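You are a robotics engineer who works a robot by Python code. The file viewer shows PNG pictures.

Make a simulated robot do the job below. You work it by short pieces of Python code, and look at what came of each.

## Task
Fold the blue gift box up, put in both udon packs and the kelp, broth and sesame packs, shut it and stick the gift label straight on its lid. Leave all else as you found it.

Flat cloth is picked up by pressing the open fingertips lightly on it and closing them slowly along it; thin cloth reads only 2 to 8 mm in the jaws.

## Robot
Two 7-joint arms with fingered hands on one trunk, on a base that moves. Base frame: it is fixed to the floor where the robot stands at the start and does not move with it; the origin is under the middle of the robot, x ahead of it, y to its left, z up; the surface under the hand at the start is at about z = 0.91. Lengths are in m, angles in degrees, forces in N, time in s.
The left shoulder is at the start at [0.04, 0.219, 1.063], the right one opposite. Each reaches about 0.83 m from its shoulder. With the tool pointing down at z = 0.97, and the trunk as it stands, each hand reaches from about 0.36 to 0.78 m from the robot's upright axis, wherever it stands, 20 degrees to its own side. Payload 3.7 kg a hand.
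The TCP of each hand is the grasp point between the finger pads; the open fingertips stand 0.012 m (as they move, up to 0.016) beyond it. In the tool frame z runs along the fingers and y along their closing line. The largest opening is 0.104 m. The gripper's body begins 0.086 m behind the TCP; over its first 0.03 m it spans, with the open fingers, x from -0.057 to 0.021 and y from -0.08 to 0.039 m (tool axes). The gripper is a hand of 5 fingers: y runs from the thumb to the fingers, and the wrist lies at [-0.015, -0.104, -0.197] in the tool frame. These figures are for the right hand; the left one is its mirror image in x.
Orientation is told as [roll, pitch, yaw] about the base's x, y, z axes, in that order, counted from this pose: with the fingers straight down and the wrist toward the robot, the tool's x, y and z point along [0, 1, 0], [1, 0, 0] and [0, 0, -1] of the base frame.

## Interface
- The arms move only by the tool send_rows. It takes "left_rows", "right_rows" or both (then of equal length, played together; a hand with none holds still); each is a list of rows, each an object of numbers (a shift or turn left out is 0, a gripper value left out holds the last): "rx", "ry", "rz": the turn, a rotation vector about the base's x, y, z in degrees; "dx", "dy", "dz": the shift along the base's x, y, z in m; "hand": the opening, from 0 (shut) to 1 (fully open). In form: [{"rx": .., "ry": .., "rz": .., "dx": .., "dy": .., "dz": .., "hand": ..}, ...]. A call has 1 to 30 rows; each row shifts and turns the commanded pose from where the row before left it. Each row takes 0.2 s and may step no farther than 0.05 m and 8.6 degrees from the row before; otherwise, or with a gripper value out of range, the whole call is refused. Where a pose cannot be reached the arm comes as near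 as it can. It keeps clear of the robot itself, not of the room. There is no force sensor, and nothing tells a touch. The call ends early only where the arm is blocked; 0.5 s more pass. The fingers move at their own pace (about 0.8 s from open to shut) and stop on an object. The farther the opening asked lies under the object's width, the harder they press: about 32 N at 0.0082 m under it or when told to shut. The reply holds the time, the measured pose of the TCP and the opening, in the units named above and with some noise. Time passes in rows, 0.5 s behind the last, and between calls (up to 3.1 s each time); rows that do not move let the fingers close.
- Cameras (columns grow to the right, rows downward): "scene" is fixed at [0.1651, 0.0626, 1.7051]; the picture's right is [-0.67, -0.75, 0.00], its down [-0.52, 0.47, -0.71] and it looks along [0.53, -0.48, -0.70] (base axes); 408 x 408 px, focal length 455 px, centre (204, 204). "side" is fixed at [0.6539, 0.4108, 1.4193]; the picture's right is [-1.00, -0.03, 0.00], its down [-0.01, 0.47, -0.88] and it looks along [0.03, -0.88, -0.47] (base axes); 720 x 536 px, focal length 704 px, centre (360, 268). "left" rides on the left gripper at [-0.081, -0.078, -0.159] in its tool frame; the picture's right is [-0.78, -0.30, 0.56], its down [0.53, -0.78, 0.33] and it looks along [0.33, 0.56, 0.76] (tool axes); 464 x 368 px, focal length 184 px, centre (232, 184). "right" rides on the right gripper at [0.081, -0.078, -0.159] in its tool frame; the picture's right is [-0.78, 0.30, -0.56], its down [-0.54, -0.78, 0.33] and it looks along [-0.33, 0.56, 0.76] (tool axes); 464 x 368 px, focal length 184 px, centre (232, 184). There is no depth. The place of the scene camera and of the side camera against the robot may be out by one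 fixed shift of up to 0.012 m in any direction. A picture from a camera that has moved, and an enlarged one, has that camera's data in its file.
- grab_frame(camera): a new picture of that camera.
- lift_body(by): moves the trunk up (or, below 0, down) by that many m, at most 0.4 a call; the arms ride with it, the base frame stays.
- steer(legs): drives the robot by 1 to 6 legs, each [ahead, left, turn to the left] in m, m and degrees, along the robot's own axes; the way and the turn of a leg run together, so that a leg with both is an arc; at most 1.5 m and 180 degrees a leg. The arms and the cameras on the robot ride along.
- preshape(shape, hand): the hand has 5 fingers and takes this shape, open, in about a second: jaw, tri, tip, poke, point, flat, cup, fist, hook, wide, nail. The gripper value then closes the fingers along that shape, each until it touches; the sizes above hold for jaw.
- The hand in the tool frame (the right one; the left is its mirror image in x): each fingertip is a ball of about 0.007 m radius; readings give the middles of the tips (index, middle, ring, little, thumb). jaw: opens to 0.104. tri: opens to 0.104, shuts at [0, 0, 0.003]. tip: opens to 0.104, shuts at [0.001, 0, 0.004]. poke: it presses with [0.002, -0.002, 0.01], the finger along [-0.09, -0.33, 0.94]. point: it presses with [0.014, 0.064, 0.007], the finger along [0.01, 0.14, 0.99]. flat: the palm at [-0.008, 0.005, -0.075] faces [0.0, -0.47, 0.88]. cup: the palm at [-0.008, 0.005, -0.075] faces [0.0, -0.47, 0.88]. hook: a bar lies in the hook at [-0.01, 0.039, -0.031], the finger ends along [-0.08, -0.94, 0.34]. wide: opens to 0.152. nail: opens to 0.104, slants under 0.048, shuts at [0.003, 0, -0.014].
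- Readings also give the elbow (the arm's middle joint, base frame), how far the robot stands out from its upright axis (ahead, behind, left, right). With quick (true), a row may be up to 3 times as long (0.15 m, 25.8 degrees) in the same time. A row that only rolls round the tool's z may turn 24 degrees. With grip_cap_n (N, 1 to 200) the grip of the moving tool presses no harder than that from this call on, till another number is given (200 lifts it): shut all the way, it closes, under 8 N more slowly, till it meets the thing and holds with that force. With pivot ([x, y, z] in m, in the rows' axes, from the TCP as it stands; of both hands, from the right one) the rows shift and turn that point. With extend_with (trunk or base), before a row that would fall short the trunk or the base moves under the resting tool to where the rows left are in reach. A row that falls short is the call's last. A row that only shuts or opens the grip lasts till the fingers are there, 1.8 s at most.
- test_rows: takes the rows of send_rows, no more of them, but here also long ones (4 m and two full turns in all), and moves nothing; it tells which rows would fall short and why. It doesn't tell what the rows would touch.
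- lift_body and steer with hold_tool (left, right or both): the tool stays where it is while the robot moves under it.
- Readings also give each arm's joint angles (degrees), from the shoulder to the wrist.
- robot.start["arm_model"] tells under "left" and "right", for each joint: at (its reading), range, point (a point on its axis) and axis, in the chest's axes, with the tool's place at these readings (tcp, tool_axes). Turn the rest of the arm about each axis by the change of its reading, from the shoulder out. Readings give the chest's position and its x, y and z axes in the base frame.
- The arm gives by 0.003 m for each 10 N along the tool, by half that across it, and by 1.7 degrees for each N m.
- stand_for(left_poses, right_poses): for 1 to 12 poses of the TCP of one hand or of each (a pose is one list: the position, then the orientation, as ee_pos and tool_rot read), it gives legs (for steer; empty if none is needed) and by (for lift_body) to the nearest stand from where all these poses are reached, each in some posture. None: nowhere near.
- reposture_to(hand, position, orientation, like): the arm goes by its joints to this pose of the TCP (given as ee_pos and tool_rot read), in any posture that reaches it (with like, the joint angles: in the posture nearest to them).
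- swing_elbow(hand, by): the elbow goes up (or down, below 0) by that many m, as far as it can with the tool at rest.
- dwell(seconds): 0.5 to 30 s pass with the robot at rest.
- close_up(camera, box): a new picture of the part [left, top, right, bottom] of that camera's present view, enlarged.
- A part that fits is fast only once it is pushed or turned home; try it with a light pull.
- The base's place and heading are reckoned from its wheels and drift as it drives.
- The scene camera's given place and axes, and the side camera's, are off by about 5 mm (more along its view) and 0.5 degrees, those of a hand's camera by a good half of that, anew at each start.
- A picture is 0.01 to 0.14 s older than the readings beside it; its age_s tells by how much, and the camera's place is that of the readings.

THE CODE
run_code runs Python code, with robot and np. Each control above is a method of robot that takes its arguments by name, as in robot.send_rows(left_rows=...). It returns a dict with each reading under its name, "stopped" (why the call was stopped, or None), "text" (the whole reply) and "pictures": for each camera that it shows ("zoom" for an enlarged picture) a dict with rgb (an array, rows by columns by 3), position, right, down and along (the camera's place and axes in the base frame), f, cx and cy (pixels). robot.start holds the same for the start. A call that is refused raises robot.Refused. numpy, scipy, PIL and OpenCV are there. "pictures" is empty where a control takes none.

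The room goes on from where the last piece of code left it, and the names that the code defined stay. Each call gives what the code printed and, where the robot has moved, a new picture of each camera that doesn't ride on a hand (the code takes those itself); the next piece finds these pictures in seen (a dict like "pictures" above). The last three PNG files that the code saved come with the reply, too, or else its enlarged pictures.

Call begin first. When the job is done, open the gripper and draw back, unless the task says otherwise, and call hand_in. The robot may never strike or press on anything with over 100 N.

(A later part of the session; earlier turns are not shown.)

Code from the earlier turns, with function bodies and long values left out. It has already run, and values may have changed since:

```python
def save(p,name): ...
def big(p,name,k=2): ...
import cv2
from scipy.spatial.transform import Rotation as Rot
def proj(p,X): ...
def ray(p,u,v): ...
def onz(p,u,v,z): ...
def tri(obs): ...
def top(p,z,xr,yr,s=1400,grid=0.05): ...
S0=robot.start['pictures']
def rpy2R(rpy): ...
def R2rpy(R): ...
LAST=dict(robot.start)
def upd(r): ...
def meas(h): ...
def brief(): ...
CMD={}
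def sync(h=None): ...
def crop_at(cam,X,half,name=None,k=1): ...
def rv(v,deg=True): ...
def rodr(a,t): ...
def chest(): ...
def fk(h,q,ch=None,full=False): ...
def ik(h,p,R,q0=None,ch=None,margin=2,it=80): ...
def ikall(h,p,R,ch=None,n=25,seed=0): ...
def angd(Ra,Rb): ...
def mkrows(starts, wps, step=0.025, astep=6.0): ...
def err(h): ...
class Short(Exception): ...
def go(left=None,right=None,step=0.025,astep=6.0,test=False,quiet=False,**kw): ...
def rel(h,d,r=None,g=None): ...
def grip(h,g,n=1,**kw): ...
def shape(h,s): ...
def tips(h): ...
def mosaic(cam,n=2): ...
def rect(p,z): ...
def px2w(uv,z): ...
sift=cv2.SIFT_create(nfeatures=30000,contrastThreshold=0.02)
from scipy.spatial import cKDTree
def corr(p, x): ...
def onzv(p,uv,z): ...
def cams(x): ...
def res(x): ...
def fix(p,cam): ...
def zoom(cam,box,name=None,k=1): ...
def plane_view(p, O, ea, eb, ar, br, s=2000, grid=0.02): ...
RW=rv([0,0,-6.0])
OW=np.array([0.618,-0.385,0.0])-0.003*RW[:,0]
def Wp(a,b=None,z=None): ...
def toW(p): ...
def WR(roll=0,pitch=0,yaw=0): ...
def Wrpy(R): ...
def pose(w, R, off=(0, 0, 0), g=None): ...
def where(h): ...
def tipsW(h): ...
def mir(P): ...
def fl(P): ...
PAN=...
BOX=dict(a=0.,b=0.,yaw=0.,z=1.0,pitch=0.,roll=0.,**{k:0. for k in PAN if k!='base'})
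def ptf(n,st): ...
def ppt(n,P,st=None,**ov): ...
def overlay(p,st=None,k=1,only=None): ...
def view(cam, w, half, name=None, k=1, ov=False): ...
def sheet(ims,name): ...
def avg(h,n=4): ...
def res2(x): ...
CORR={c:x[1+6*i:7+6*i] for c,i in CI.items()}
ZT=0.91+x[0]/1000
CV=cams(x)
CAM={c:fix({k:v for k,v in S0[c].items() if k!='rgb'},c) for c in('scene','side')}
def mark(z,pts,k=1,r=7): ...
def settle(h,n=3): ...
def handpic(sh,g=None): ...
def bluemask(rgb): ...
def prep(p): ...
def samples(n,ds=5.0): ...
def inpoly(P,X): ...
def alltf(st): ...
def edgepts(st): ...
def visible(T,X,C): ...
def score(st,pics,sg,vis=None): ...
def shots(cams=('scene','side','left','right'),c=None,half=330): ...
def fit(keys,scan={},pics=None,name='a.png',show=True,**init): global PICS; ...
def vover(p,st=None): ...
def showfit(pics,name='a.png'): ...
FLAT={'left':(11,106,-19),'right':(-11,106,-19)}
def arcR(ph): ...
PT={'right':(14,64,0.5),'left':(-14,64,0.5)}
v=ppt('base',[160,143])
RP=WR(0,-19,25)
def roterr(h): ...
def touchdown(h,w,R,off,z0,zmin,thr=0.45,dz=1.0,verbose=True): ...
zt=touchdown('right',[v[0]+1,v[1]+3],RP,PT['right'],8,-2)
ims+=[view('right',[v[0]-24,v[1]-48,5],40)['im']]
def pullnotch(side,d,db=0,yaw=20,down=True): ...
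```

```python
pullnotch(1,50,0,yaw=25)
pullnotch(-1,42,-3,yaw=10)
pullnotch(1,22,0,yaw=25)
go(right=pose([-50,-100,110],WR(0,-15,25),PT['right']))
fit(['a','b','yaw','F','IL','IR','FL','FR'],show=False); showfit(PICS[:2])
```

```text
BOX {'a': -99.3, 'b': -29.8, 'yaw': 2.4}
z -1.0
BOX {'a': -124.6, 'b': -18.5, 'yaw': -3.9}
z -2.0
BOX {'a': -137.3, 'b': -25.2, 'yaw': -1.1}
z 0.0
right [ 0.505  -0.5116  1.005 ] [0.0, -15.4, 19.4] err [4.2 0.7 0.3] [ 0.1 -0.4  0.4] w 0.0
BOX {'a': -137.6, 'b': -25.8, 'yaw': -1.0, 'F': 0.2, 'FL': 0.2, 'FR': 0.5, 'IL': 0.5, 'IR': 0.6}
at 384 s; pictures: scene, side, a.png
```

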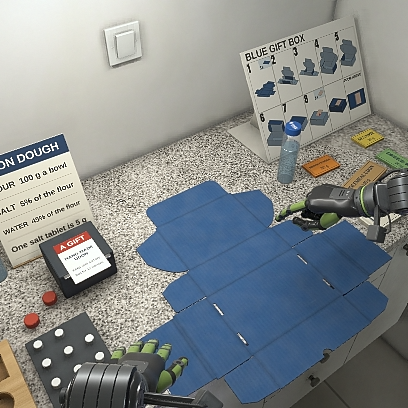

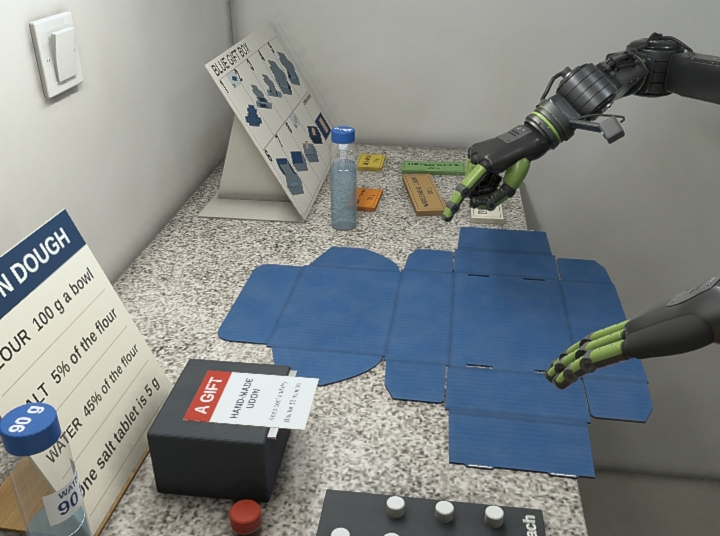

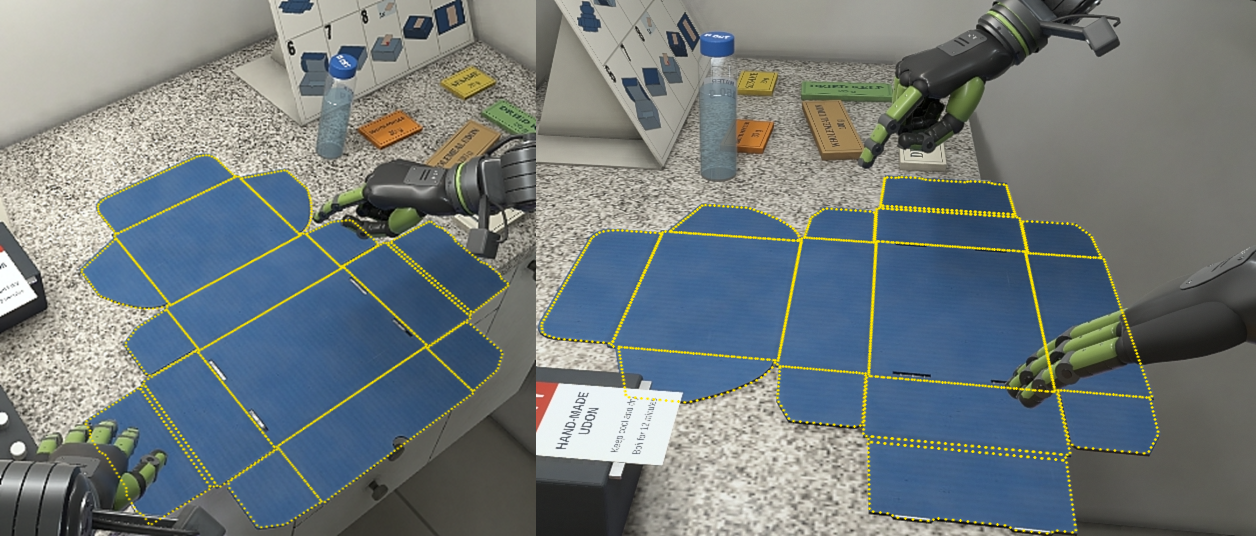

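```python
sc,sd=CAM['scene'],CAM['side']
def T2(a,b): 
    X,e=tri([(sc,*a),(sd,*b)]); return np.round(toW(X),1),np.round(np.array(e)*1000,1)
k=408/1100
print('bottle top',T2((791*k,338*k),(343.5,130.5)))
print('label far-left',T2((143*k,657*k),(130+372*210/1440,340+535*210/1440)),'far-right',T2((237*k,623*k),(130+541*210/1440,340+205*210/1440)))
print('card top-left',T2((646*k,143*k),(190+168/4,20+116/4)))
print('dough sign top-right',T2((184.5*k,356*k),(72,204)))
print('disp far right top',T2((252*k,597*k),(130+418*210/1440,340+127*210/1440)))
zl=T2((237*k,623*k),(130+541*210/1440,340+205*210/1440))[0][2]
for u,v in((1281,260),(1187,600),(372,535),(541,205),(995,665),(1138,207),(905,700),(1095,175),(132,632)): print(np.round(toW(onz(sd,130+u*210/1440,340+v*210/1440,ZT+zl/1000)),1))
a=plane_view(CV[8],Wp(0,0,12),RW[:,0],RW[:,1],(-0.2,0.22),(-0.76,-0.25),s=1300,grid=0.05);b=plane_view(CV[9],Wp(0,0,12),RW[:,0],RW[:,1],(-0.2,0.22),(-0.76,-0.25),s=1300,grid=0.05)
sheet([a,b],'a.png')
```

```text
bottle top (array([ 124.2, -291.9,  168.5]), array([1.2, 1.2]))
label far-left (array([185.9, 305.9,  78.5]), array([3.2, 3.2])) far-right (array([185.5, 229.6,  73.8]), array([0.2, 0.2]))
card top-left (array([ 282.1, -245.3,  300. ]), array([1.8, 1.8]))
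dough sign top-right (array([327.4, 178.7, 227. ]), array([0.2, 0.2]))
disp far right top (array([212.8, 205.3,  67. ]), array([1.5, 1.5]))
[ 74.5 228.5  73.8]
[ 73.5 302.9  73.8]
[185.  304.1  73.8]
[185.7 229.3  73.8]
[ 95.8 318.5  73.8]
[ 97.8 218.5  73.8]
[105.8 326.4  73.8]
[105.8 211.5  73.8]
[209.6 326.7  73.8]
at 384 s; pictures: a.png
```

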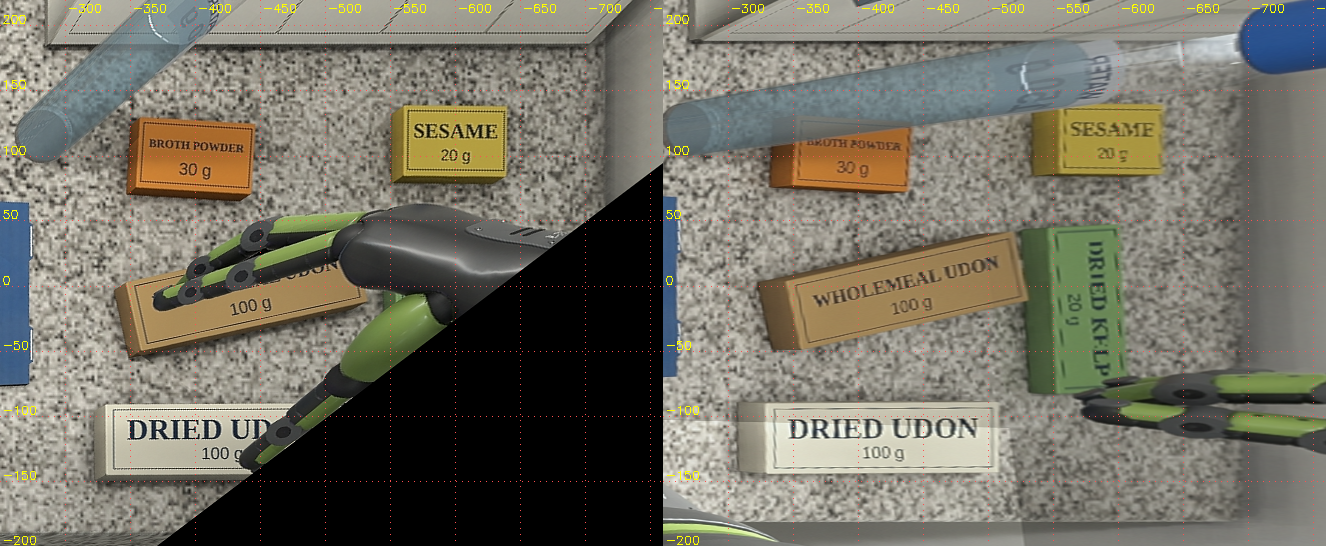

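```python
lib4=r'''
def _chain(name,pts,r,n=4):
    out=[]; r=r if hasattr(r,'__len__') else [r]*len(pts)
    for i in range(len(pts)-1):
        a,b=np.array(pts[i],float),np.array(pts[i+1],float); k=max(2,int(np.linalg.norm(b-a)/(0.8*min(r[i],r[i+1])))+1)
        for t in np.arange(k)/k: out.append((name,a+(b-a)*t,r[i]+(r[i+1]-r[i])*t))
    out.append((name+'_tip',np.array(pts[-1],float),r[-1])); return out
def handmodel(h,sh,g=None):
    I0,M0,R0_,L0=(10,30,-81),(-10,33,-83),(-28,28,-82),(-46,20,-80)
    cur=dict(m=[M0,(-9,31,-31),(-9,3,-31),(-9,-5,-52)],r=[R0_,(-26,27,-33),(-25,0,-36),(-25,-8,-57)],l=[L0,(-42,20,-40),(-39,-2,-42),(-37,-9,-63)])
    w=52*(g if g is not None else 1)+7; u=w-12
    if sh=='flat': f=dict(i=[I0,(11,66,-52),(12,97,-26)],m=[M0,(-10,72,-49),(-11,106,-19)],r=[R0_,(-30,66,-51),(-32,98,-24)],l=[L0,(-51,50,-57),(-56,75,-37)],t=[(8,-22,-98),(25,9,-77),(35,38,-60),(41,57,-47)])
    elif sh=='point': f=dict(cur,i=[I0,(12,52,-41),(13,60,-17),(14,64,0)],t=[(5,-25,-95),(20,-20,-53),(20,7,-30),(18,31,-27)])
    elif sh=='poke': f=dict(cur,i=[I0,(6,15,-36),(4,7,-12),(2,0,3)],t=[(3,-27,-95),(10,-44,-52),(10,-22,-28),(6,-3,-41)])
    elif sh in('jaw','tip','tri'):
        th=[(0,-28,-92),(0,-35-0.2*u,-51),(0,-24-0.66*u,-17),(0,-w,3)]
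        f=dict(i=[I0,(8,28+0.45*u,-35),(7,19+0.75*u,-10),(6,w,4)],m=[M0,(-10,40+0.48*u,-31-0.2*u),(-10,27+0.78*u,-8),(-11,w,4)],r=[R0_,(-28,36+0.48*u,-33-0.2*u),(-28,26+0.78*u,-11),(-27,w,0)],l=[L0,(-45,26+0.5*u,-42),(-44,21+0.78*u,-24),(-43,w,-13)],t=th)
        if sh=='tip': f.update(cur); f['i']=[I0,(6,30+0.6*u,-35),(3,22+0.8*u,-10),(1,w,4)]
        if sh=='tri': f['r']=cur['r']; f['l']=cur['l']
    elif sh=='nail': f=dict(cur,i=[I0,(6,43+0.65*u,-41),(3,27+0.95*u,-19),(1,w,-14)],t=[(0,-28,-92),(0,-38-0.3*u,-53),(0,-35-u,-22),(1,-w,-14)])
    elif sh=='hook': f=dict(i=[I0,(10,58,-47),(9,50,-23),(8,32,-17)],m=[M0,(-10,64,-42),(-10,55,-15),(-11,38,-10)],r=[R0_,(-28,58,-45),(-28,48,-20),(-27,31,-15)],l=[L0,(-47,44,-55),(-47,40,-35),(-46,23,-31)],t=[(8,-22,-98),(28,0,-76),(42,27,-58),(49,47,-42)])
    elif sh=='wide': f=dict(i=[I0,(8,68,-52),(7,81,-30),(6,84,-15)],m=[M0,(-10,76,-56),(-10,88,-30),(-11,83,-13)],r=[R0_,(-28,70,-56),(-28,84,-33),(-27,83,-17)],l=[L0,(-46,56,-64),(-46,70,-50),(-45,75,-36)],t=[(0,-28,-92),(0,-42,-52),(0,-62,-28),(0,-84,-17)])
    out=[]
    for k,nm in(('i','index'),('m','middle'),('r','ring'),('l','little')): out+=_chain(nm,f[k],[9]+[8]*(len(f[k])-2)+[7])
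    out+=_chain('thumb',f['t'],[15,11,8.5,7.5])
    for a,b in((I0,(2,-45,-122)),(M0,(-10,-48,-125)),(R0_,(-22,-48,-125)),(L0,(-34,-42,-112))): out+=_chain('palm',[a,b],[11,20])
    out+=_chain('wrist',[(-15,-62,-140),(-15,-104,-197)],[33,36])+_chain('wrist',[(-40,-104,-197),(10,-104,-197)],42)
    out+=_chain('cam',[(20,-100,-185),(86,-86,-170)],[10,10])+[('cam',np.array([86,-86,-170.]),24)]
    N=[o[0] for o in out]; P=np.array([o[1] for o in out]); r=np.array([o[2] for o in out])
    if h=='left': P=P*[-1,1,1]
    return np.array(N),P,r
def dbox(X,lo,hi):
    d=np.maximum(np.array(lo)-X,X-np.array(hi)); return np.linalg.norm(np.maximum(d,0),axis=1)+np.minimum(d.max(1),0)
def dpoly(P,Y):
    P=np.asarray(P,float);Q=np.roll(P,-1,0);E=Q-P; t=np.clip(((Y[:,None,:2]-P)*E).sum(-1)/(E*E).sum(-1),0,1)
    d=np.linalg.norm(Y[:,None,:2]-(P+t[...,None]*E),axis=-1).min(1); d[inpoly(P,Y)]=0; return np.hypot(d,Y[:,2])
def dslant(X,p0,p1,b0,b1):
    p0=np.array([p0[0],0,p0[1]],float);u=np.array([p1[0],0,p1[1]],float)-p0;L=np.linalg.norm(u);u/=L;n=np.cross(u,[0,1,0])
    return dbox(np.c_[(X-p0)@u,X[:,1],(X-p0)@n],[0,b0,-3],[L,b1,3])
OBS={'counter':lambda X:dbox(X,[-185,-2000,-40],[2000,2000,0]),'cabinet':lambda X:dbox(X,[-190,-2000,-900],[2000,2000,-60]),
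 'bottle':lambda X:np.hypot(np.maximum(np.hypot(X[:,0]-123,X[:,1]+291)-21,0),np.maximum(X[:,2]-172,0)),
 'disp':lambda X:np.minimum(dbox(X,[97,209,0],[214,330,74]),dbox(X,[73,227,70],[190,305,76])),
 'tray':lambda X:dbox(X,[-147,308,0],[58,440,22]),'wood':lambda X:dbox(X,[-170,455,0],[100,900,45]),
 'sign':lambda X:dslant(X,(237,0),(330,230),192,396),'card':lambda X:dslant(X,(190,0),(285,300),-715,-285),
 'packs':lambda X:np.minimum(dbox(X,[-147,-510,0],[-90,-330,17]),dbox(X,[-85,-640,0],[140,-338,17])),
 'wall':lambda X:np.minimum(420-X[:,0],X[:,1]+712)}
def handW(h,ps,sh,g=None):
    N,P,r=handmodel(h,sh,g); return N,toW(ps[0])+P@(RW.T@ps[1]).T,r
def armW(h,ps,q0=None):
    q,e=ik(h,ps[0],ps[1],q0); _,_,pts,_=fk(h,q,full=True); pts=toW(pts)
    o=_chain('upper',[pts[1],pts[3]],55)+_chain('fore',[pts[3],pts[5]],[55,42])
    return np.array([a[0] for a in o]),np.array([a[1] for a in o]),np.array([a[2] for a in o]),q,e
def clear(h,ps,sh,g=None,st=None,lim=8,other=None,arm=True,q0=None,obs=True):
    N,X,r=handW(h,ps,sh,g); out={}; q=None
    if arm:
        N2,X2,r2,q,e=armW(h,ps,q0); N=np.r_[N,N2];X=np.vstack([X,X2]);r=np.r_[r,r2]
        if e>1e-3: out['IK']=round(e*1000)
    T=alltf(dict(BOX,**(st or {})))
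    for n in PAN:
        R,t=T[n]; d=dpoly(PAN[n][3],(X-t)@R)-1-r; i=d.argmin()
        if d[i]<lim: out[n]=(str(N[i]),round(float(d[i])))
    if obs:
      for n,f in OBS.items():
        d=f(X)-r; i=d.argmin()
        if d[i]<(lim if n in('counter','packs') else max(lim,15)): out[n]=(str(N[i]),round(float(d[i])))
    if other is not None:
        oh='left' if h=='right' else 'right'; N3,X3,r3=handW(oh,*other); N4,X4,r4,_,_=armW(oh,other[0]); N3=np.r_[N3,N4];X3=np.vstack([X3,X4]);r3=np.r_[r3,r4]
        d=np.linalg.norm(X[:,None]-X3,axis=-1)-r[:,None]-r3; i,j=np.unravel_index(d.argmin(),d.shape)
        if d[i,j]<30: out['OTHER']=(str(N[i]),str(N3[j]),round(float(d[i,j])))
    return out
def drawhand(z,h,ps,sh,g=None):
    N,X,r=handW(h,ps,sh,g)
    for w,rr in zip(X,r): mark(z,[w],r=rr)
    return z['im']
'''
open('lib4.py','w').write(lib4); exec(lib4)
TB={'right':(1,-31,-14.5),'left':(-1,-31,-14.5)}   # thumb ball in nail 0.44
hold=pose(ppt('R',[30,-150,5]),WR(0,20,-60),FLAT['left'])
print(clear('left',hold,'flat'))
for pit in (-15,-25):
  for ang in (-8,0,20,40,60,80):
    c=ppt('IR',[-62,-265,-8.5],IR=ang)
    print(pit,ang,np.round(c),clear('right',pose(c,WR(0,pit,10),TB['right']),'nail',0.44,dict(IR=max(ang,0)),lim=5,other=(hold,'flat')))
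```

```text
{'R': ('middle_tip', -3), 'counter': ('middle_tip', -1)}
-15 -8 [-204. -288.  -16.] {'IR': ('index', -7), 'counter': ('index_tip', -8), 'packs': ('little', 4)}
-15 0 [-204. -290.   -8.] {'IR': ('index_tip', -1), 'counter': ('index_tip', 1)}
-15 20 [-204. -289.   14.] {'IR': ('thumb', 0)}
-15 40 [-204. -281.   34.] {'IR': ('middle', -1)}
-15 60 [-204. -267.   50.] {'IR': ('middle', -3)}
-15 80 [-204. -248.   60.] {'IR': ('index_tip', -3)}
-25 -8 [-204. -288.  -16.] {'IR': ('index_tip', 0), 'counter': ('index_tip', 2)}
-25 0 [-204. -290.   -8.] {'IR': ('thumb_tip', 0)}
-25 20 [-204. -289.   14.] {'IR': ('thumb_tip', 0)}
-25 40 [-204. -281.   34.] {'IR': ('thumb_tip', 0)}
-25 60 [-204. -267.   50.] {'IR': ('thumb_tip', 0)}
-25 80 [-204. -248.   60.] {'IR': ('thumb_tip', 0)}
at 384 s; pictures: none, as the robot has not moved
```

```python
shape('right','nail'); grip('right',0.44,2); upd(robot.dwell(seconds=1.5)); settle('right'); settle('left')
RK=WR(0,-28,10); RH=WR(0,20,-60)
c0=ppt('IR',[-59,-265,-13],IR=0); print(c0)
path=[pose([-150,-230,110],RK,TB['right']),pose([c0[0]-28,c0[1],50],RK,TB['right']),pose([c0[0]-28,c0[1],c0[2]],RK,TB['right']),pose(c0,RK,TB['right'])]
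for p_ in path: print(clear('right',p_,'nail',0.44))
go(right=path,test=True)
hw=ppt('R',[30,-150,0])
go(right=path[:2]); 
go(left=[pose([-110,0,100],RH,FLAT['left']),pose([hw[0],hw[1],40],RH,FLAT['left'])])
z=touchdown('left',hw,RH,FLAT['left'],11,-3,thr=0.9)
go(right=path[2],step=0.01)
sheet([view('scene',c0,80)['im'],view('side',c0,80)['im']],'a.png'); where('right'); print(tipsW('right')[[0,4]])
```

```text
[-201.38232757 -289.73006963  -12.        ]
{}
{}
{'IR': ('index_tip', 7)}
{'IR': ('thumb', 4), 'counter': ('thumb_tip', 8)}
every row is in reach
right fingertips at the last pose, as now bent (base frame): [[0.439, -0.649, 0.926], [0.394, -0.662, 0.94], [0.388, -0.679, 0.946], [0.385, -0.69, 0.951], [0.386, -0.653, 0.898]]
right [ 0.392  -0.6514  0.9603] [0.3, -27.9, 3.8] err [ 1.2 -3.9 -2.3] [ 0.3  0.1 -0.1] w 0.0445
left [ 0.4336 -0.4546  0.9692] [0.1, 20.0, -66.3] err [-0.1  1.5 -0. ] [ 0.  -0.1 -0.3] w 0.0003
touch [(10.0, 0.05), (9.0, 0.05), (8.0, 0.27), (7.0, 0.35), (6.0, 0.46), (5.0, 0.76), (4.0, 0.95)] [[-131.4, -180.5, 15.4], [-108.8, -176.5, 7.2]]
right [ 0.3922 -0.6481  0.8999] [0.3, -27.9, 3.8] err [ 1.4 -0.6 -0.7] [ 0.3  0.1 -0.1] w 0.0445
right W [-194.1 -285.3  -10.9] [  0.3 -27.9   9.8] err [ 1.5 -0.5 -0.7] [ 0.3  0.1 -0.1] q [60.5, 89.6, -96.7, 136.9, -17.0, -38.8, 97.3] w 0.0445
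[[-174.99715136 -280.72392247   15.41704392]
 [-226.53773604 -290.43676866  -12.69360798]]
at 407 s; pictures: scene, side, a.png
```

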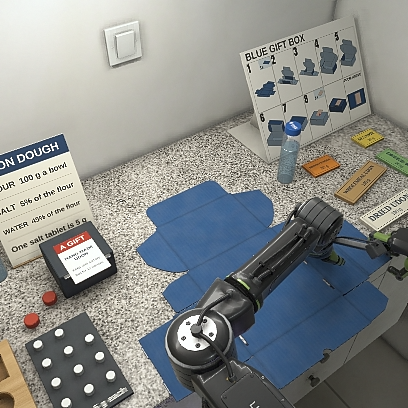

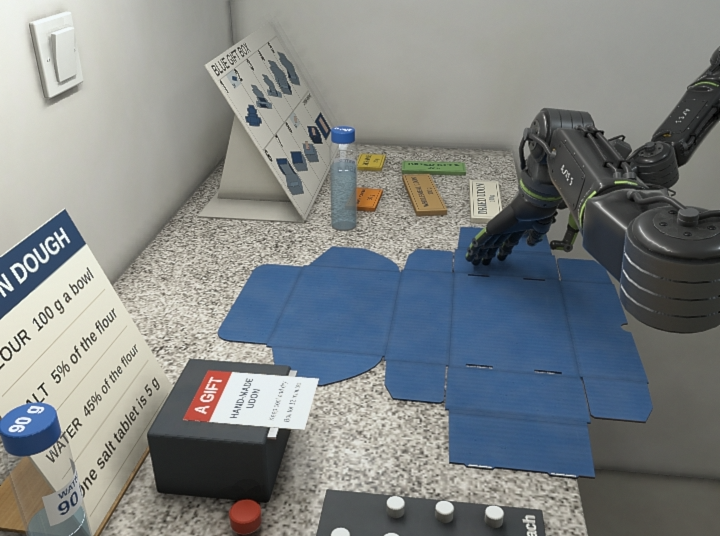

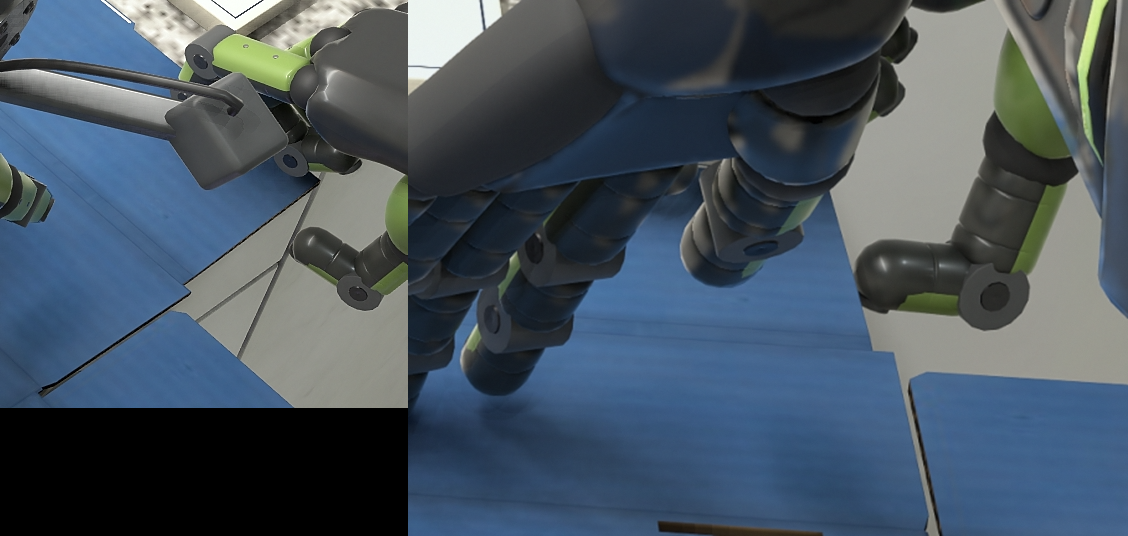

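```python
def irp(ang,dn=-8.5): return pose(ppt('IR',[-60,-265,dn],IR=ang),RK,TB['right'])
go(right=pose(ppt('IR',[-60,-265,-13],IR=0),RK,TB['right']),step=0.006,quiet=True)
go(right=[irp(a) for a in range(0,46,5)],step=0.01)
fit(['IR','SR'],scan={'IR':(0,70)},IR=45,show=False); showfit([PICS[1],PICS[3]],'a.png')
go(right=[irp(a) for a in range(40,-1,-5)],step=0.01)
fit(['IR'],scan={'IR':(0,70)},SR=0,show=False); showfit([PICS[1],PICS[3]],'b.png')
```

```text
right [ 0.4208 -0.641   0.9486] [0.2, -28.0, 4.0] err [ 1.7 -2.5 -2.1] [0.2 0.  0.1] w 0.0459
BOX {'a': -137.6, 'b': -25.8, 'yaw': -1.0, 'SR': 8.4, 'IR': 36.0}
right [ 0.4189 -0.6517  0.9146] [0.3, -27.9, 3.9] err [ 1.3 -0.9 -0.4] [0.3 0.1 0. ] w 0.0459
BOX {'a': -137.6, 'b': -25.8, 'yaw': -1.0, 'IR': 10.3}
at 413 s; pictures: scene, side, a.png, b.png
```

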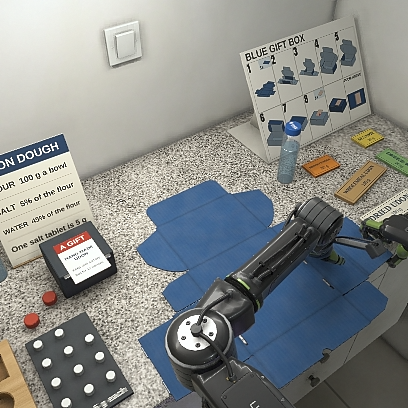

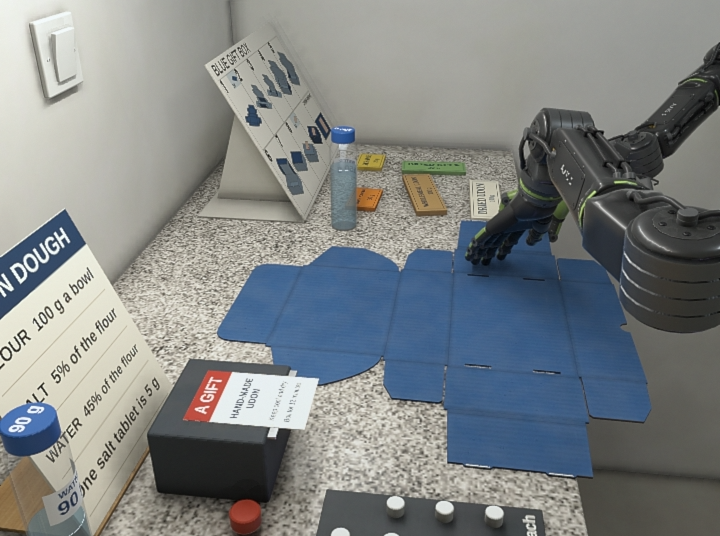

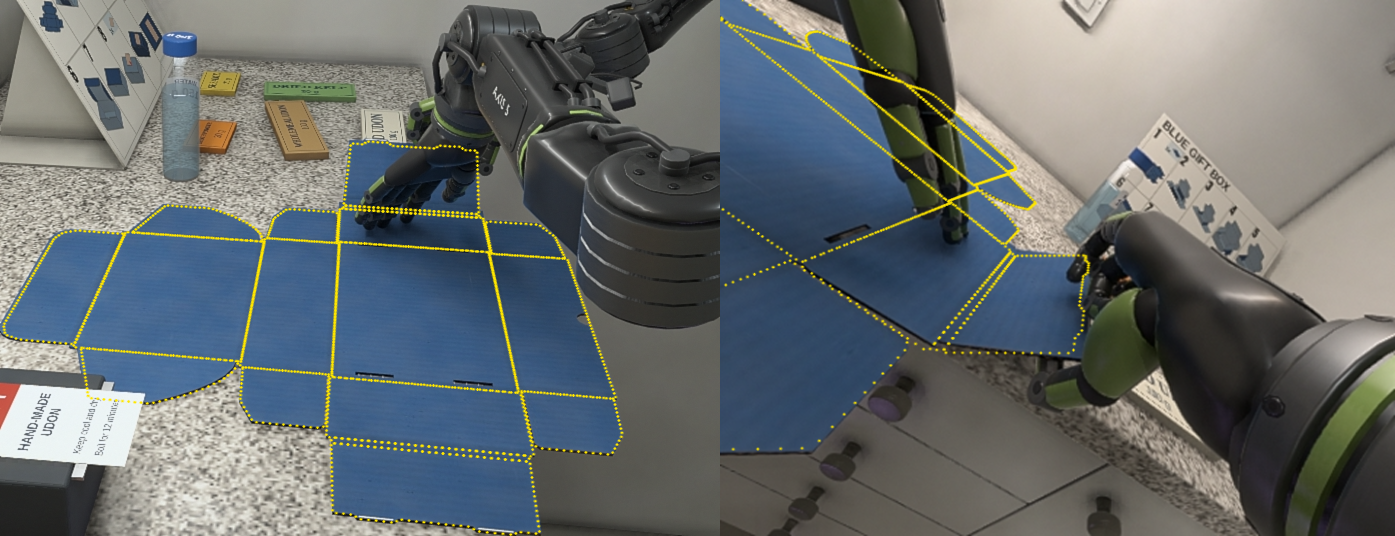

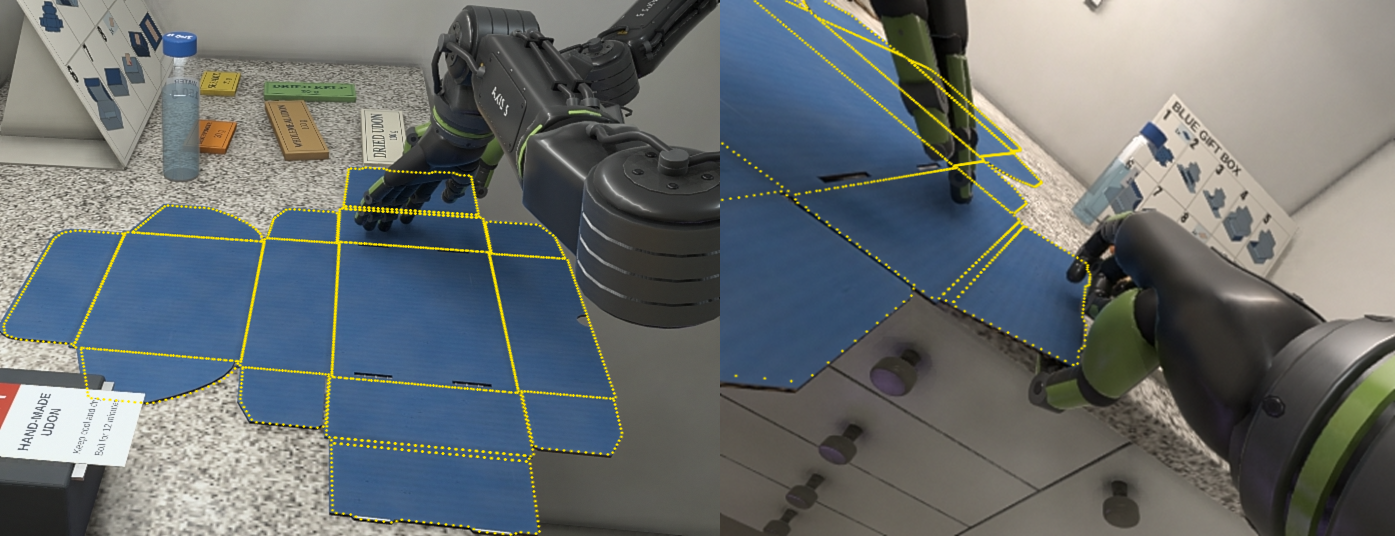

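```python
fit(['a','b','yaw','IR'],show=False,pics=PICS)
go(right=[irp(a) for a in range(0,86,5)],step=0.01)
fit(['a','b','yaw','IR','R'],scan={'IR':(20,70)},SR=40,IR=45,show=False); showfit([PICS[1],PICS[3]],'a.png')
c=ppt('IR',[-60,-265,-8.5],IR=85,SR=0)
go(right=[irp(75),pose(c+[0,-45,0],RK,TB['right']),pose(c+[0,-70,10],RK,TB['right'])],step=0.008)
fit(['a','b','yaw','IR','R'],scan={'IR':(0,70)},SR=20,show=False); showfit([PICS[1],PICS[3]],'b.png')
```

```text
BOX {'a': -137.0, 'b': -26.3, 'yaw': -1.3, 'IR': 10.5}
right [ 0.4235 -0.604   0.9733] [0.3, -27.9, 3.9] err [ 0.5 -0.4 -0.3] [0.3 0.1 0. ] w 0.0459
BOX {'a': -135.6, 'b': -24.1, 'yaw': -2.0, 'R': 1.2, 'SR': 40, 'IR': 38.7}
right [ 0.416  -0.6702  0.9887] [0.4, -27.8, 3.9] err [ 1.2 -1.5  3.1] [0.3 0.2 0.1] w 0.0464
BOX {'a': -121.9, 'b': -18.1, 'yaw': -7.3, 'R': 2.0, 'SR': 20, 'IR': 13.7}
at 422 s; pictures: scene, side, a.png, b.png
```

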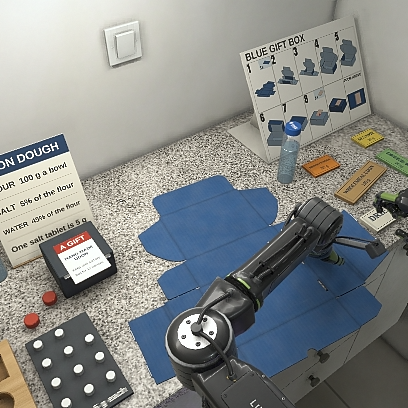

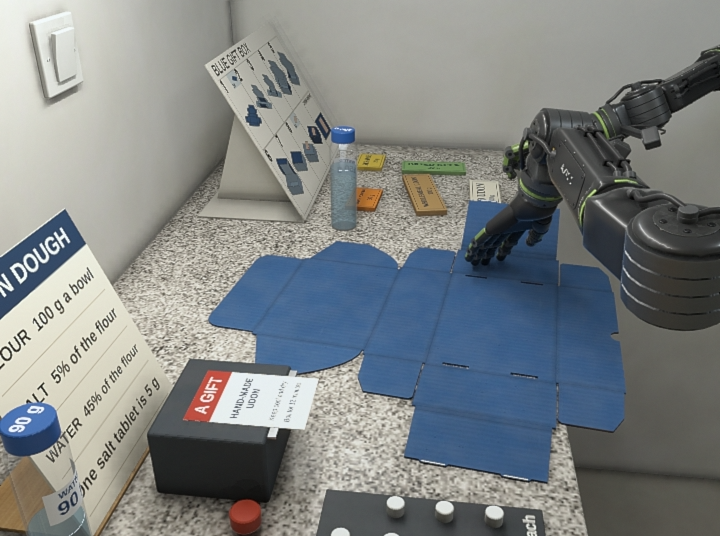

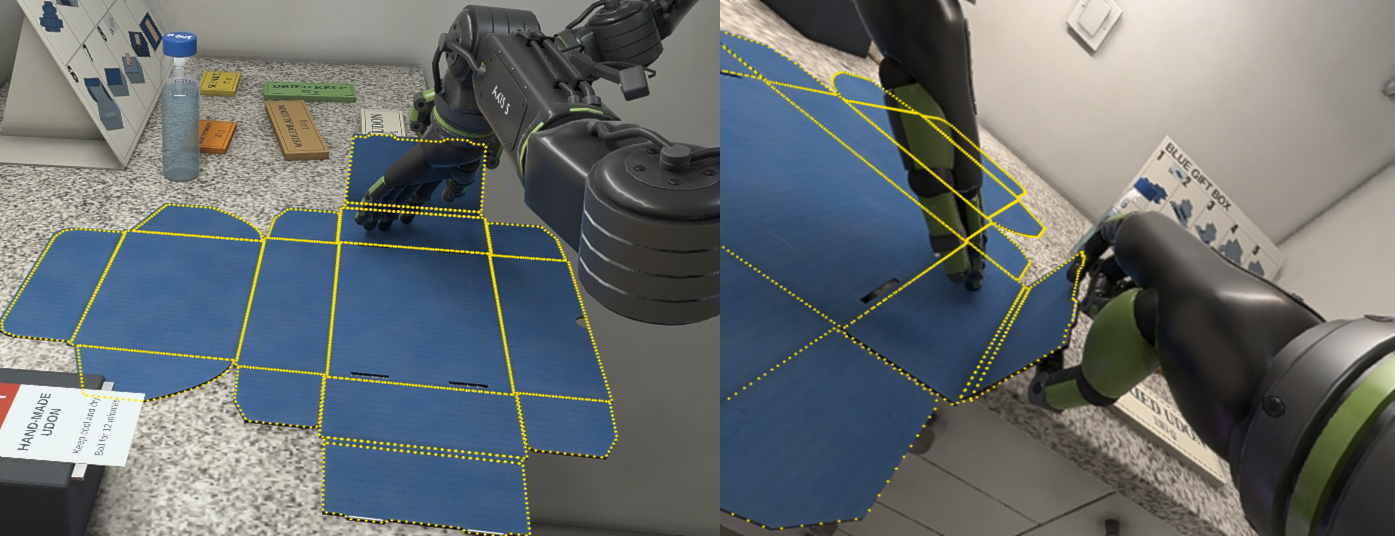

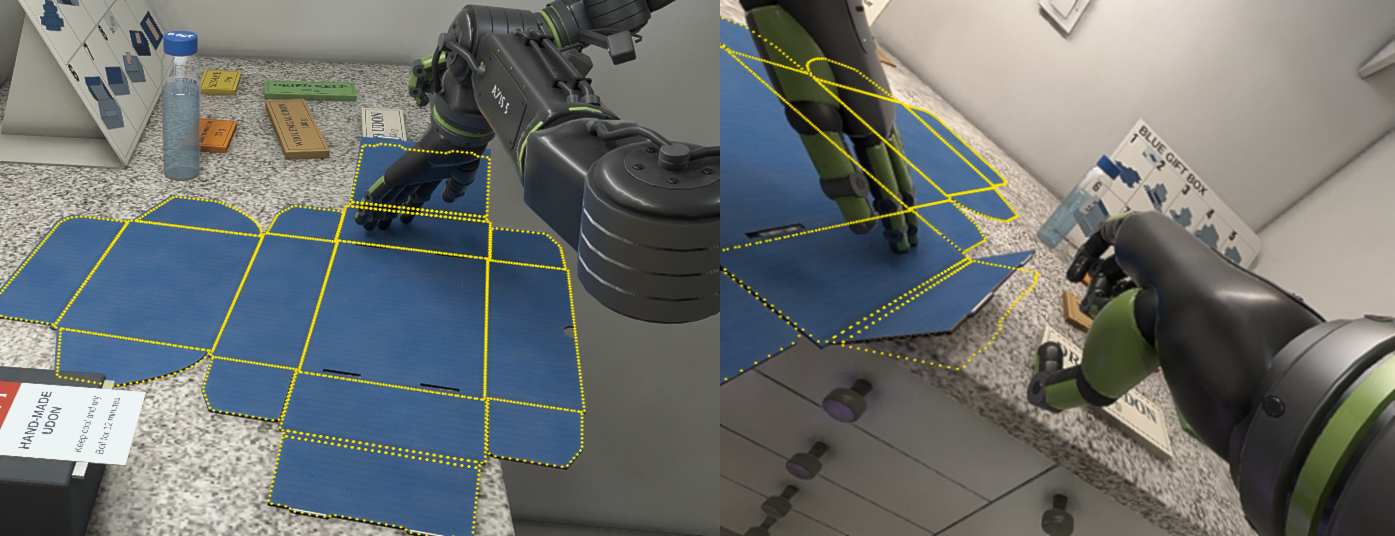

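```python
fit(['a','b','yaw','IR','R','SR'],scan={'IR':(0,70)},SR=25,R=0,show=False,pics=PICS); showfit([PICS[1],PICS[3]],'b.png')
upd(robot.dwell(seconds=20)); fit(['IR'],show=False)
```

```text
BOX {'a': -122.0, 'b': -18.3, 'yaw': -7.3, 'R': 0.9, 'SR': 24.1, 'IR': 30.9}
BOX {'a': -122.0, 'b': -18.3, 'yaw': -7.3, 'SR': 24.1, 'IR': 30.5}
at 442 s; pictures: scene, side, b.png
```

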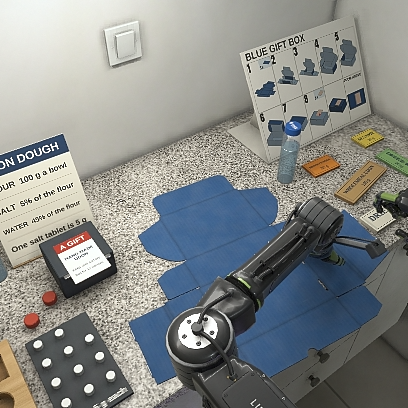

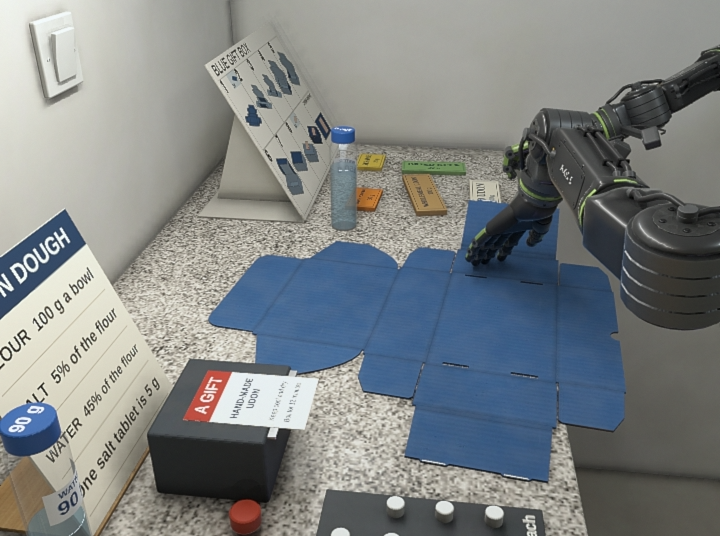

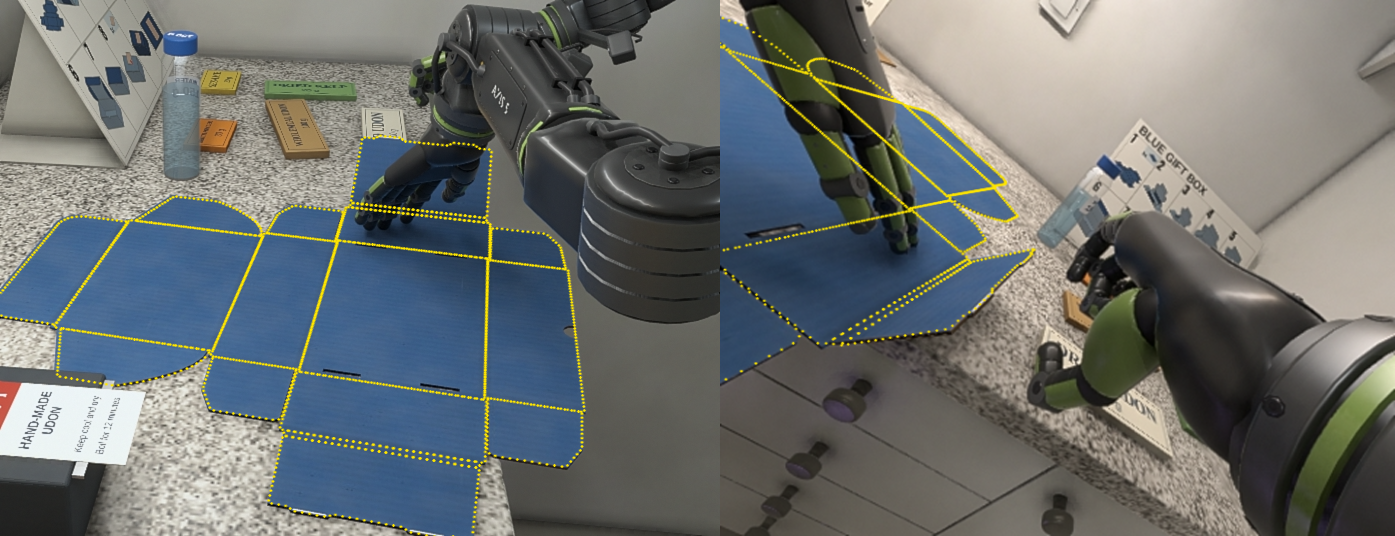

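```python
def pull(h,shp,off,R,boxpt,d,zmin=-3):
    v=ppt('base',boxpt)
    print(clear(h,pose([v[0],v[1],5],R,off),shp))
    go(**{h:[pose([v[0],v[1],35],R,off),pose([v[0],v[1],12],R,off)]},quiet=True)
    z=touchdown(h,v,R,off,8,zmin,thr=0.4,verbose=False); d=np.array(d,float); u=d/np.linalg.norm(d)
    go(**{h:pose([v[0]+d[0],v[1]+d[1],z],R,off)},step=0.004,quiet=True)
    go(**{h:[pose([v[0]+d[0]-3*u[0],v[1]+d[1]-3*u[1],z+3],R,off),pose([v[0]+d[0]-5*u[0],v[1]+d[1]-5*u[1],35],R,off)]},quiet=True); print('z',z)
go(left=[pose([hw[0]+5,hw[1]+5,40],RH,FLAT['left']),pose([-60,20,70],WR(0,15,-35),FLAT['left'])]); settle('left')
pull('left','flat',FLAT['left'],WR(0,15,-25),[160,146],[-50,0])
fit(['a','b','yaw','R'],scan={'yaw':(-4,4),'a':(-160,-125),'b':(-45,-10)},a=-146,b=-30,yaw=0,show=False); showfit(PICS[:2])
```

```text
left [ 0.4694 -0.294   0.9879] [0.0, 15.1, -41.2] err [ 0.2  2.4 -2. ] [ 0.1  0.1 -0.2] w 0.0003
{'BL': ('middle', 4), 'WL': ('middle_tip', 3), 'counter': ('middle_tip', -2)}
z -2.0
BOX {'a': -151.1, 'b': -33.3, 'yaw': -0.2, 'R': 0.1, 'SR': 24.1, 'IR': 30.5}
at 457 s; pictures: scene, side, a.png
```

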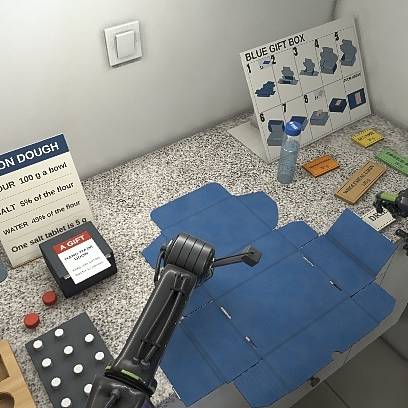

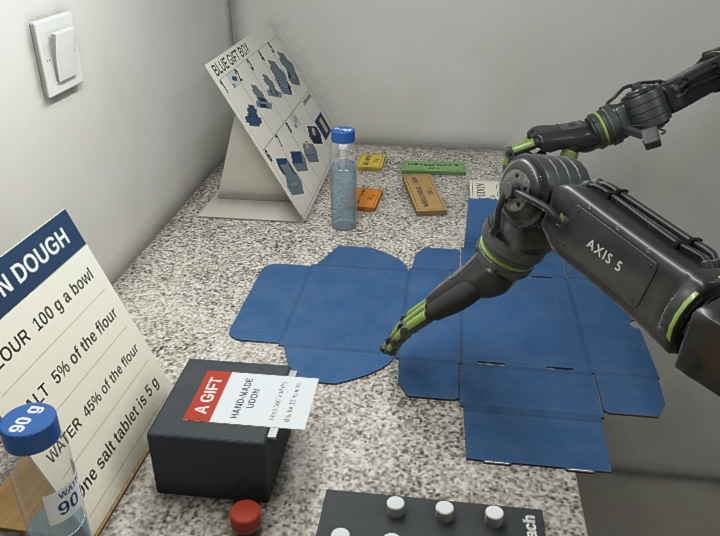

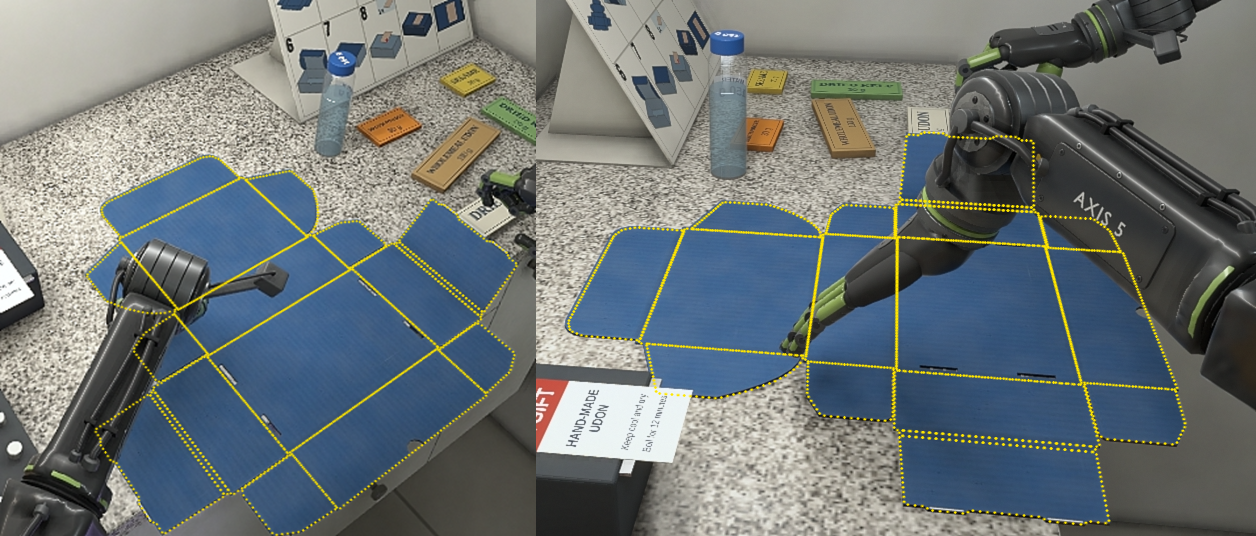

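```python
lib5=r'''
def applyD(p):
    q=dict(p); q['position']=DR@p['position']+DT
    for k in('right','down','along'): q[k]=DR@p[k]
    return q
def fix(p,cam):
    q=corr(p,CORR[cam]); q['cam']=cam
    return applyD(q) if cam in('scene','side') else q
def feats(p,ar=(-0.185,0.42),br=(-0.7,0.45),s=1500):
    im=plane_view(p,Wp(0,0,0),RW[:,0],RW[:,1],ar,br,s=s,grid=0); g=cv2.cvtColor(im,cv2.COLOR_RGB2GRAY)
    m=(bluemask(im)<0.1).astype(np.uint8); m=cv2.erode(m,np.ones((9,9),np.uint8))
    k,d=sift.detectAndCompute(g,m); uv=np.array([a.pt for a in k])
    return np.c_[ar[1]-(uv[:,1]+.5)/s,br[1]-(uv[:,0]+.5)/s]*1000,d
def offset(p,rad=30):
    Pi,di=feats(p); A=[];B=[]
    for Pj,dj,T in REF:
        for a,l in enumerate(T.query_ball_point(Pi,rad)):
            if len(l)<5: continue
            l=np.array(l); dd=np.linalg.norm(dj[l]-di[a],axis=1); o=np.argsort(dd)
            if dd[o[0]]<0.65*dd[o[1]]: A.append(Pj[l[o[0]]]); B.append(Pi[a])
    A=np.array(A);B=np.array(B)
    if len(A)<30: return None
    Mx,m=cv2.estimateAffinePartial2D(A,B,method=cv2.RANSAC,ransacReprojThreshold=1.5); m=m.ravel()>0
    c=toW(p['position'])[:2]; s=np.hypot(Mx[0,0],Mx[1,0]); Bc=c+(B[m]-c)/s
    print(p['cam'],'n',m.sum(),'scale %.4f'%s,'dz %.1f'%(toW(p['position'])[2]*(1-1/s)),'shift',np.round((Bc-A[m]).mean(0),1),'rot %.2f'%np.degrees(np.arctan2(Mx[1,0],Mx[0,0])),'at',np.round(A[m].mean(0)))
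    return A[m],Bc
def reloc(hands=('left','right'),apply=True):
    global DR,DT,OW,RW,CAM
    o=[offset(fix(mosaic(h,2),h)) for h in hands]; o=[x for x in o if x is not None]
    A=np.vstack([x[0] for x in o]);B=np.vstack([x[1] for x in o]); w=np.concatenate([np.full(len(x[0]),1/len(x[0])**0.7) for x in o]); w/=w.sum()
    a0=w@A;b0=w@B; Hh=((A-a0)*w[:,None]).T@(B-b0); th=np.arctan2(Hh[0,1]-Hh[1,0],Hh[0,0]+Hh[1,1])
    Rz=rv([0,0,th],False); t=np.r_[b0,0]-Rz@np.r_[a0,0]; print('W correction',np.round(t,1),'%.2f deg'%np.degrees(th))
    if apply:
        OW=OW+RW@t/1000; RW=RW@Rz; DR=RW@RW0.T; DT=OW-DR@OW0
        CAM={c:fix({k:v for k,v in S0[c].items() if k!='rgb'},c) for c in('scene','side')}
'''
OW0=OW.copy();RW0=RW.copy();DR=np.eye(3);DT=np.zeros(3)
open('lib5.py','w').write(lib5); exec(lib5)
REF=[]
for p in (CV[8],CV[9],CV[2],CV[3],CV[6],CV[7],fix(mosaic('scene',4),'scene'),fix(mosaic('side',3),'side')):
    P_,d_=feats(p); REF.append((P_,d_,cKDTree(P_)))
go(left=pose([60,150,120],WR(0,5,-30),FLAT['left']),right=pose([-60,-330,110],WR(0,-15,30),TB['right']))
upd(robot.dwell(seconds=0.5)); reloc(apply=False)
r=upd(robot.steer(legs=[[-0.13,-0.02,0]])); upd(robot.dwell(seconds=1)); sync(); print(LAST['robot x, y, heading'],toW(chest()[0]))
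reloc(apply=False)
```

```text
left [ 0.5995 -0.1903  1.0249] [0.0, 4.9, -36.1] err [ 2.4 -2.7  3.8] [-0.1 -0.1 -0.1] w 0.0003
right [ 0.5553 -0.6953  1.0155] [0.2, -15.1, 23.8] err [ 3.3 -1.5  0.7] [ 0.2 -0.  -0.1] w 0.0464
left n 11910 scale 1.0023 dz 0.6 shift [-0.   0.6] rot 0.13 at [186.  31.]
right n 13459 scale 1.0010 dz 0.2 shift [-0.1  0.3] rot -0.09 at [ 102. -280.]
W correction [-0.1  0.3  0. ] 0.03 deg
[-0.1105, -0.3211, -6.4] [-725.08494631  -14.38439981  254.69938127]
left n 8531 scale 1.0034 dz 0.9 shift [-1.5 -0.7] rot 0.01 at [174. -49.]
right n 6501 scale 0.9945 dz -1.3 shift [-1.5 -1.6] rot -0.03 at [   8. -311.]
W correction [-1.6 -1.2  0. ] 0.02 deg
at 463 s; pictures: scene, side, 745_zoom.png, 746_zoom.png, 747_zoom.png
```

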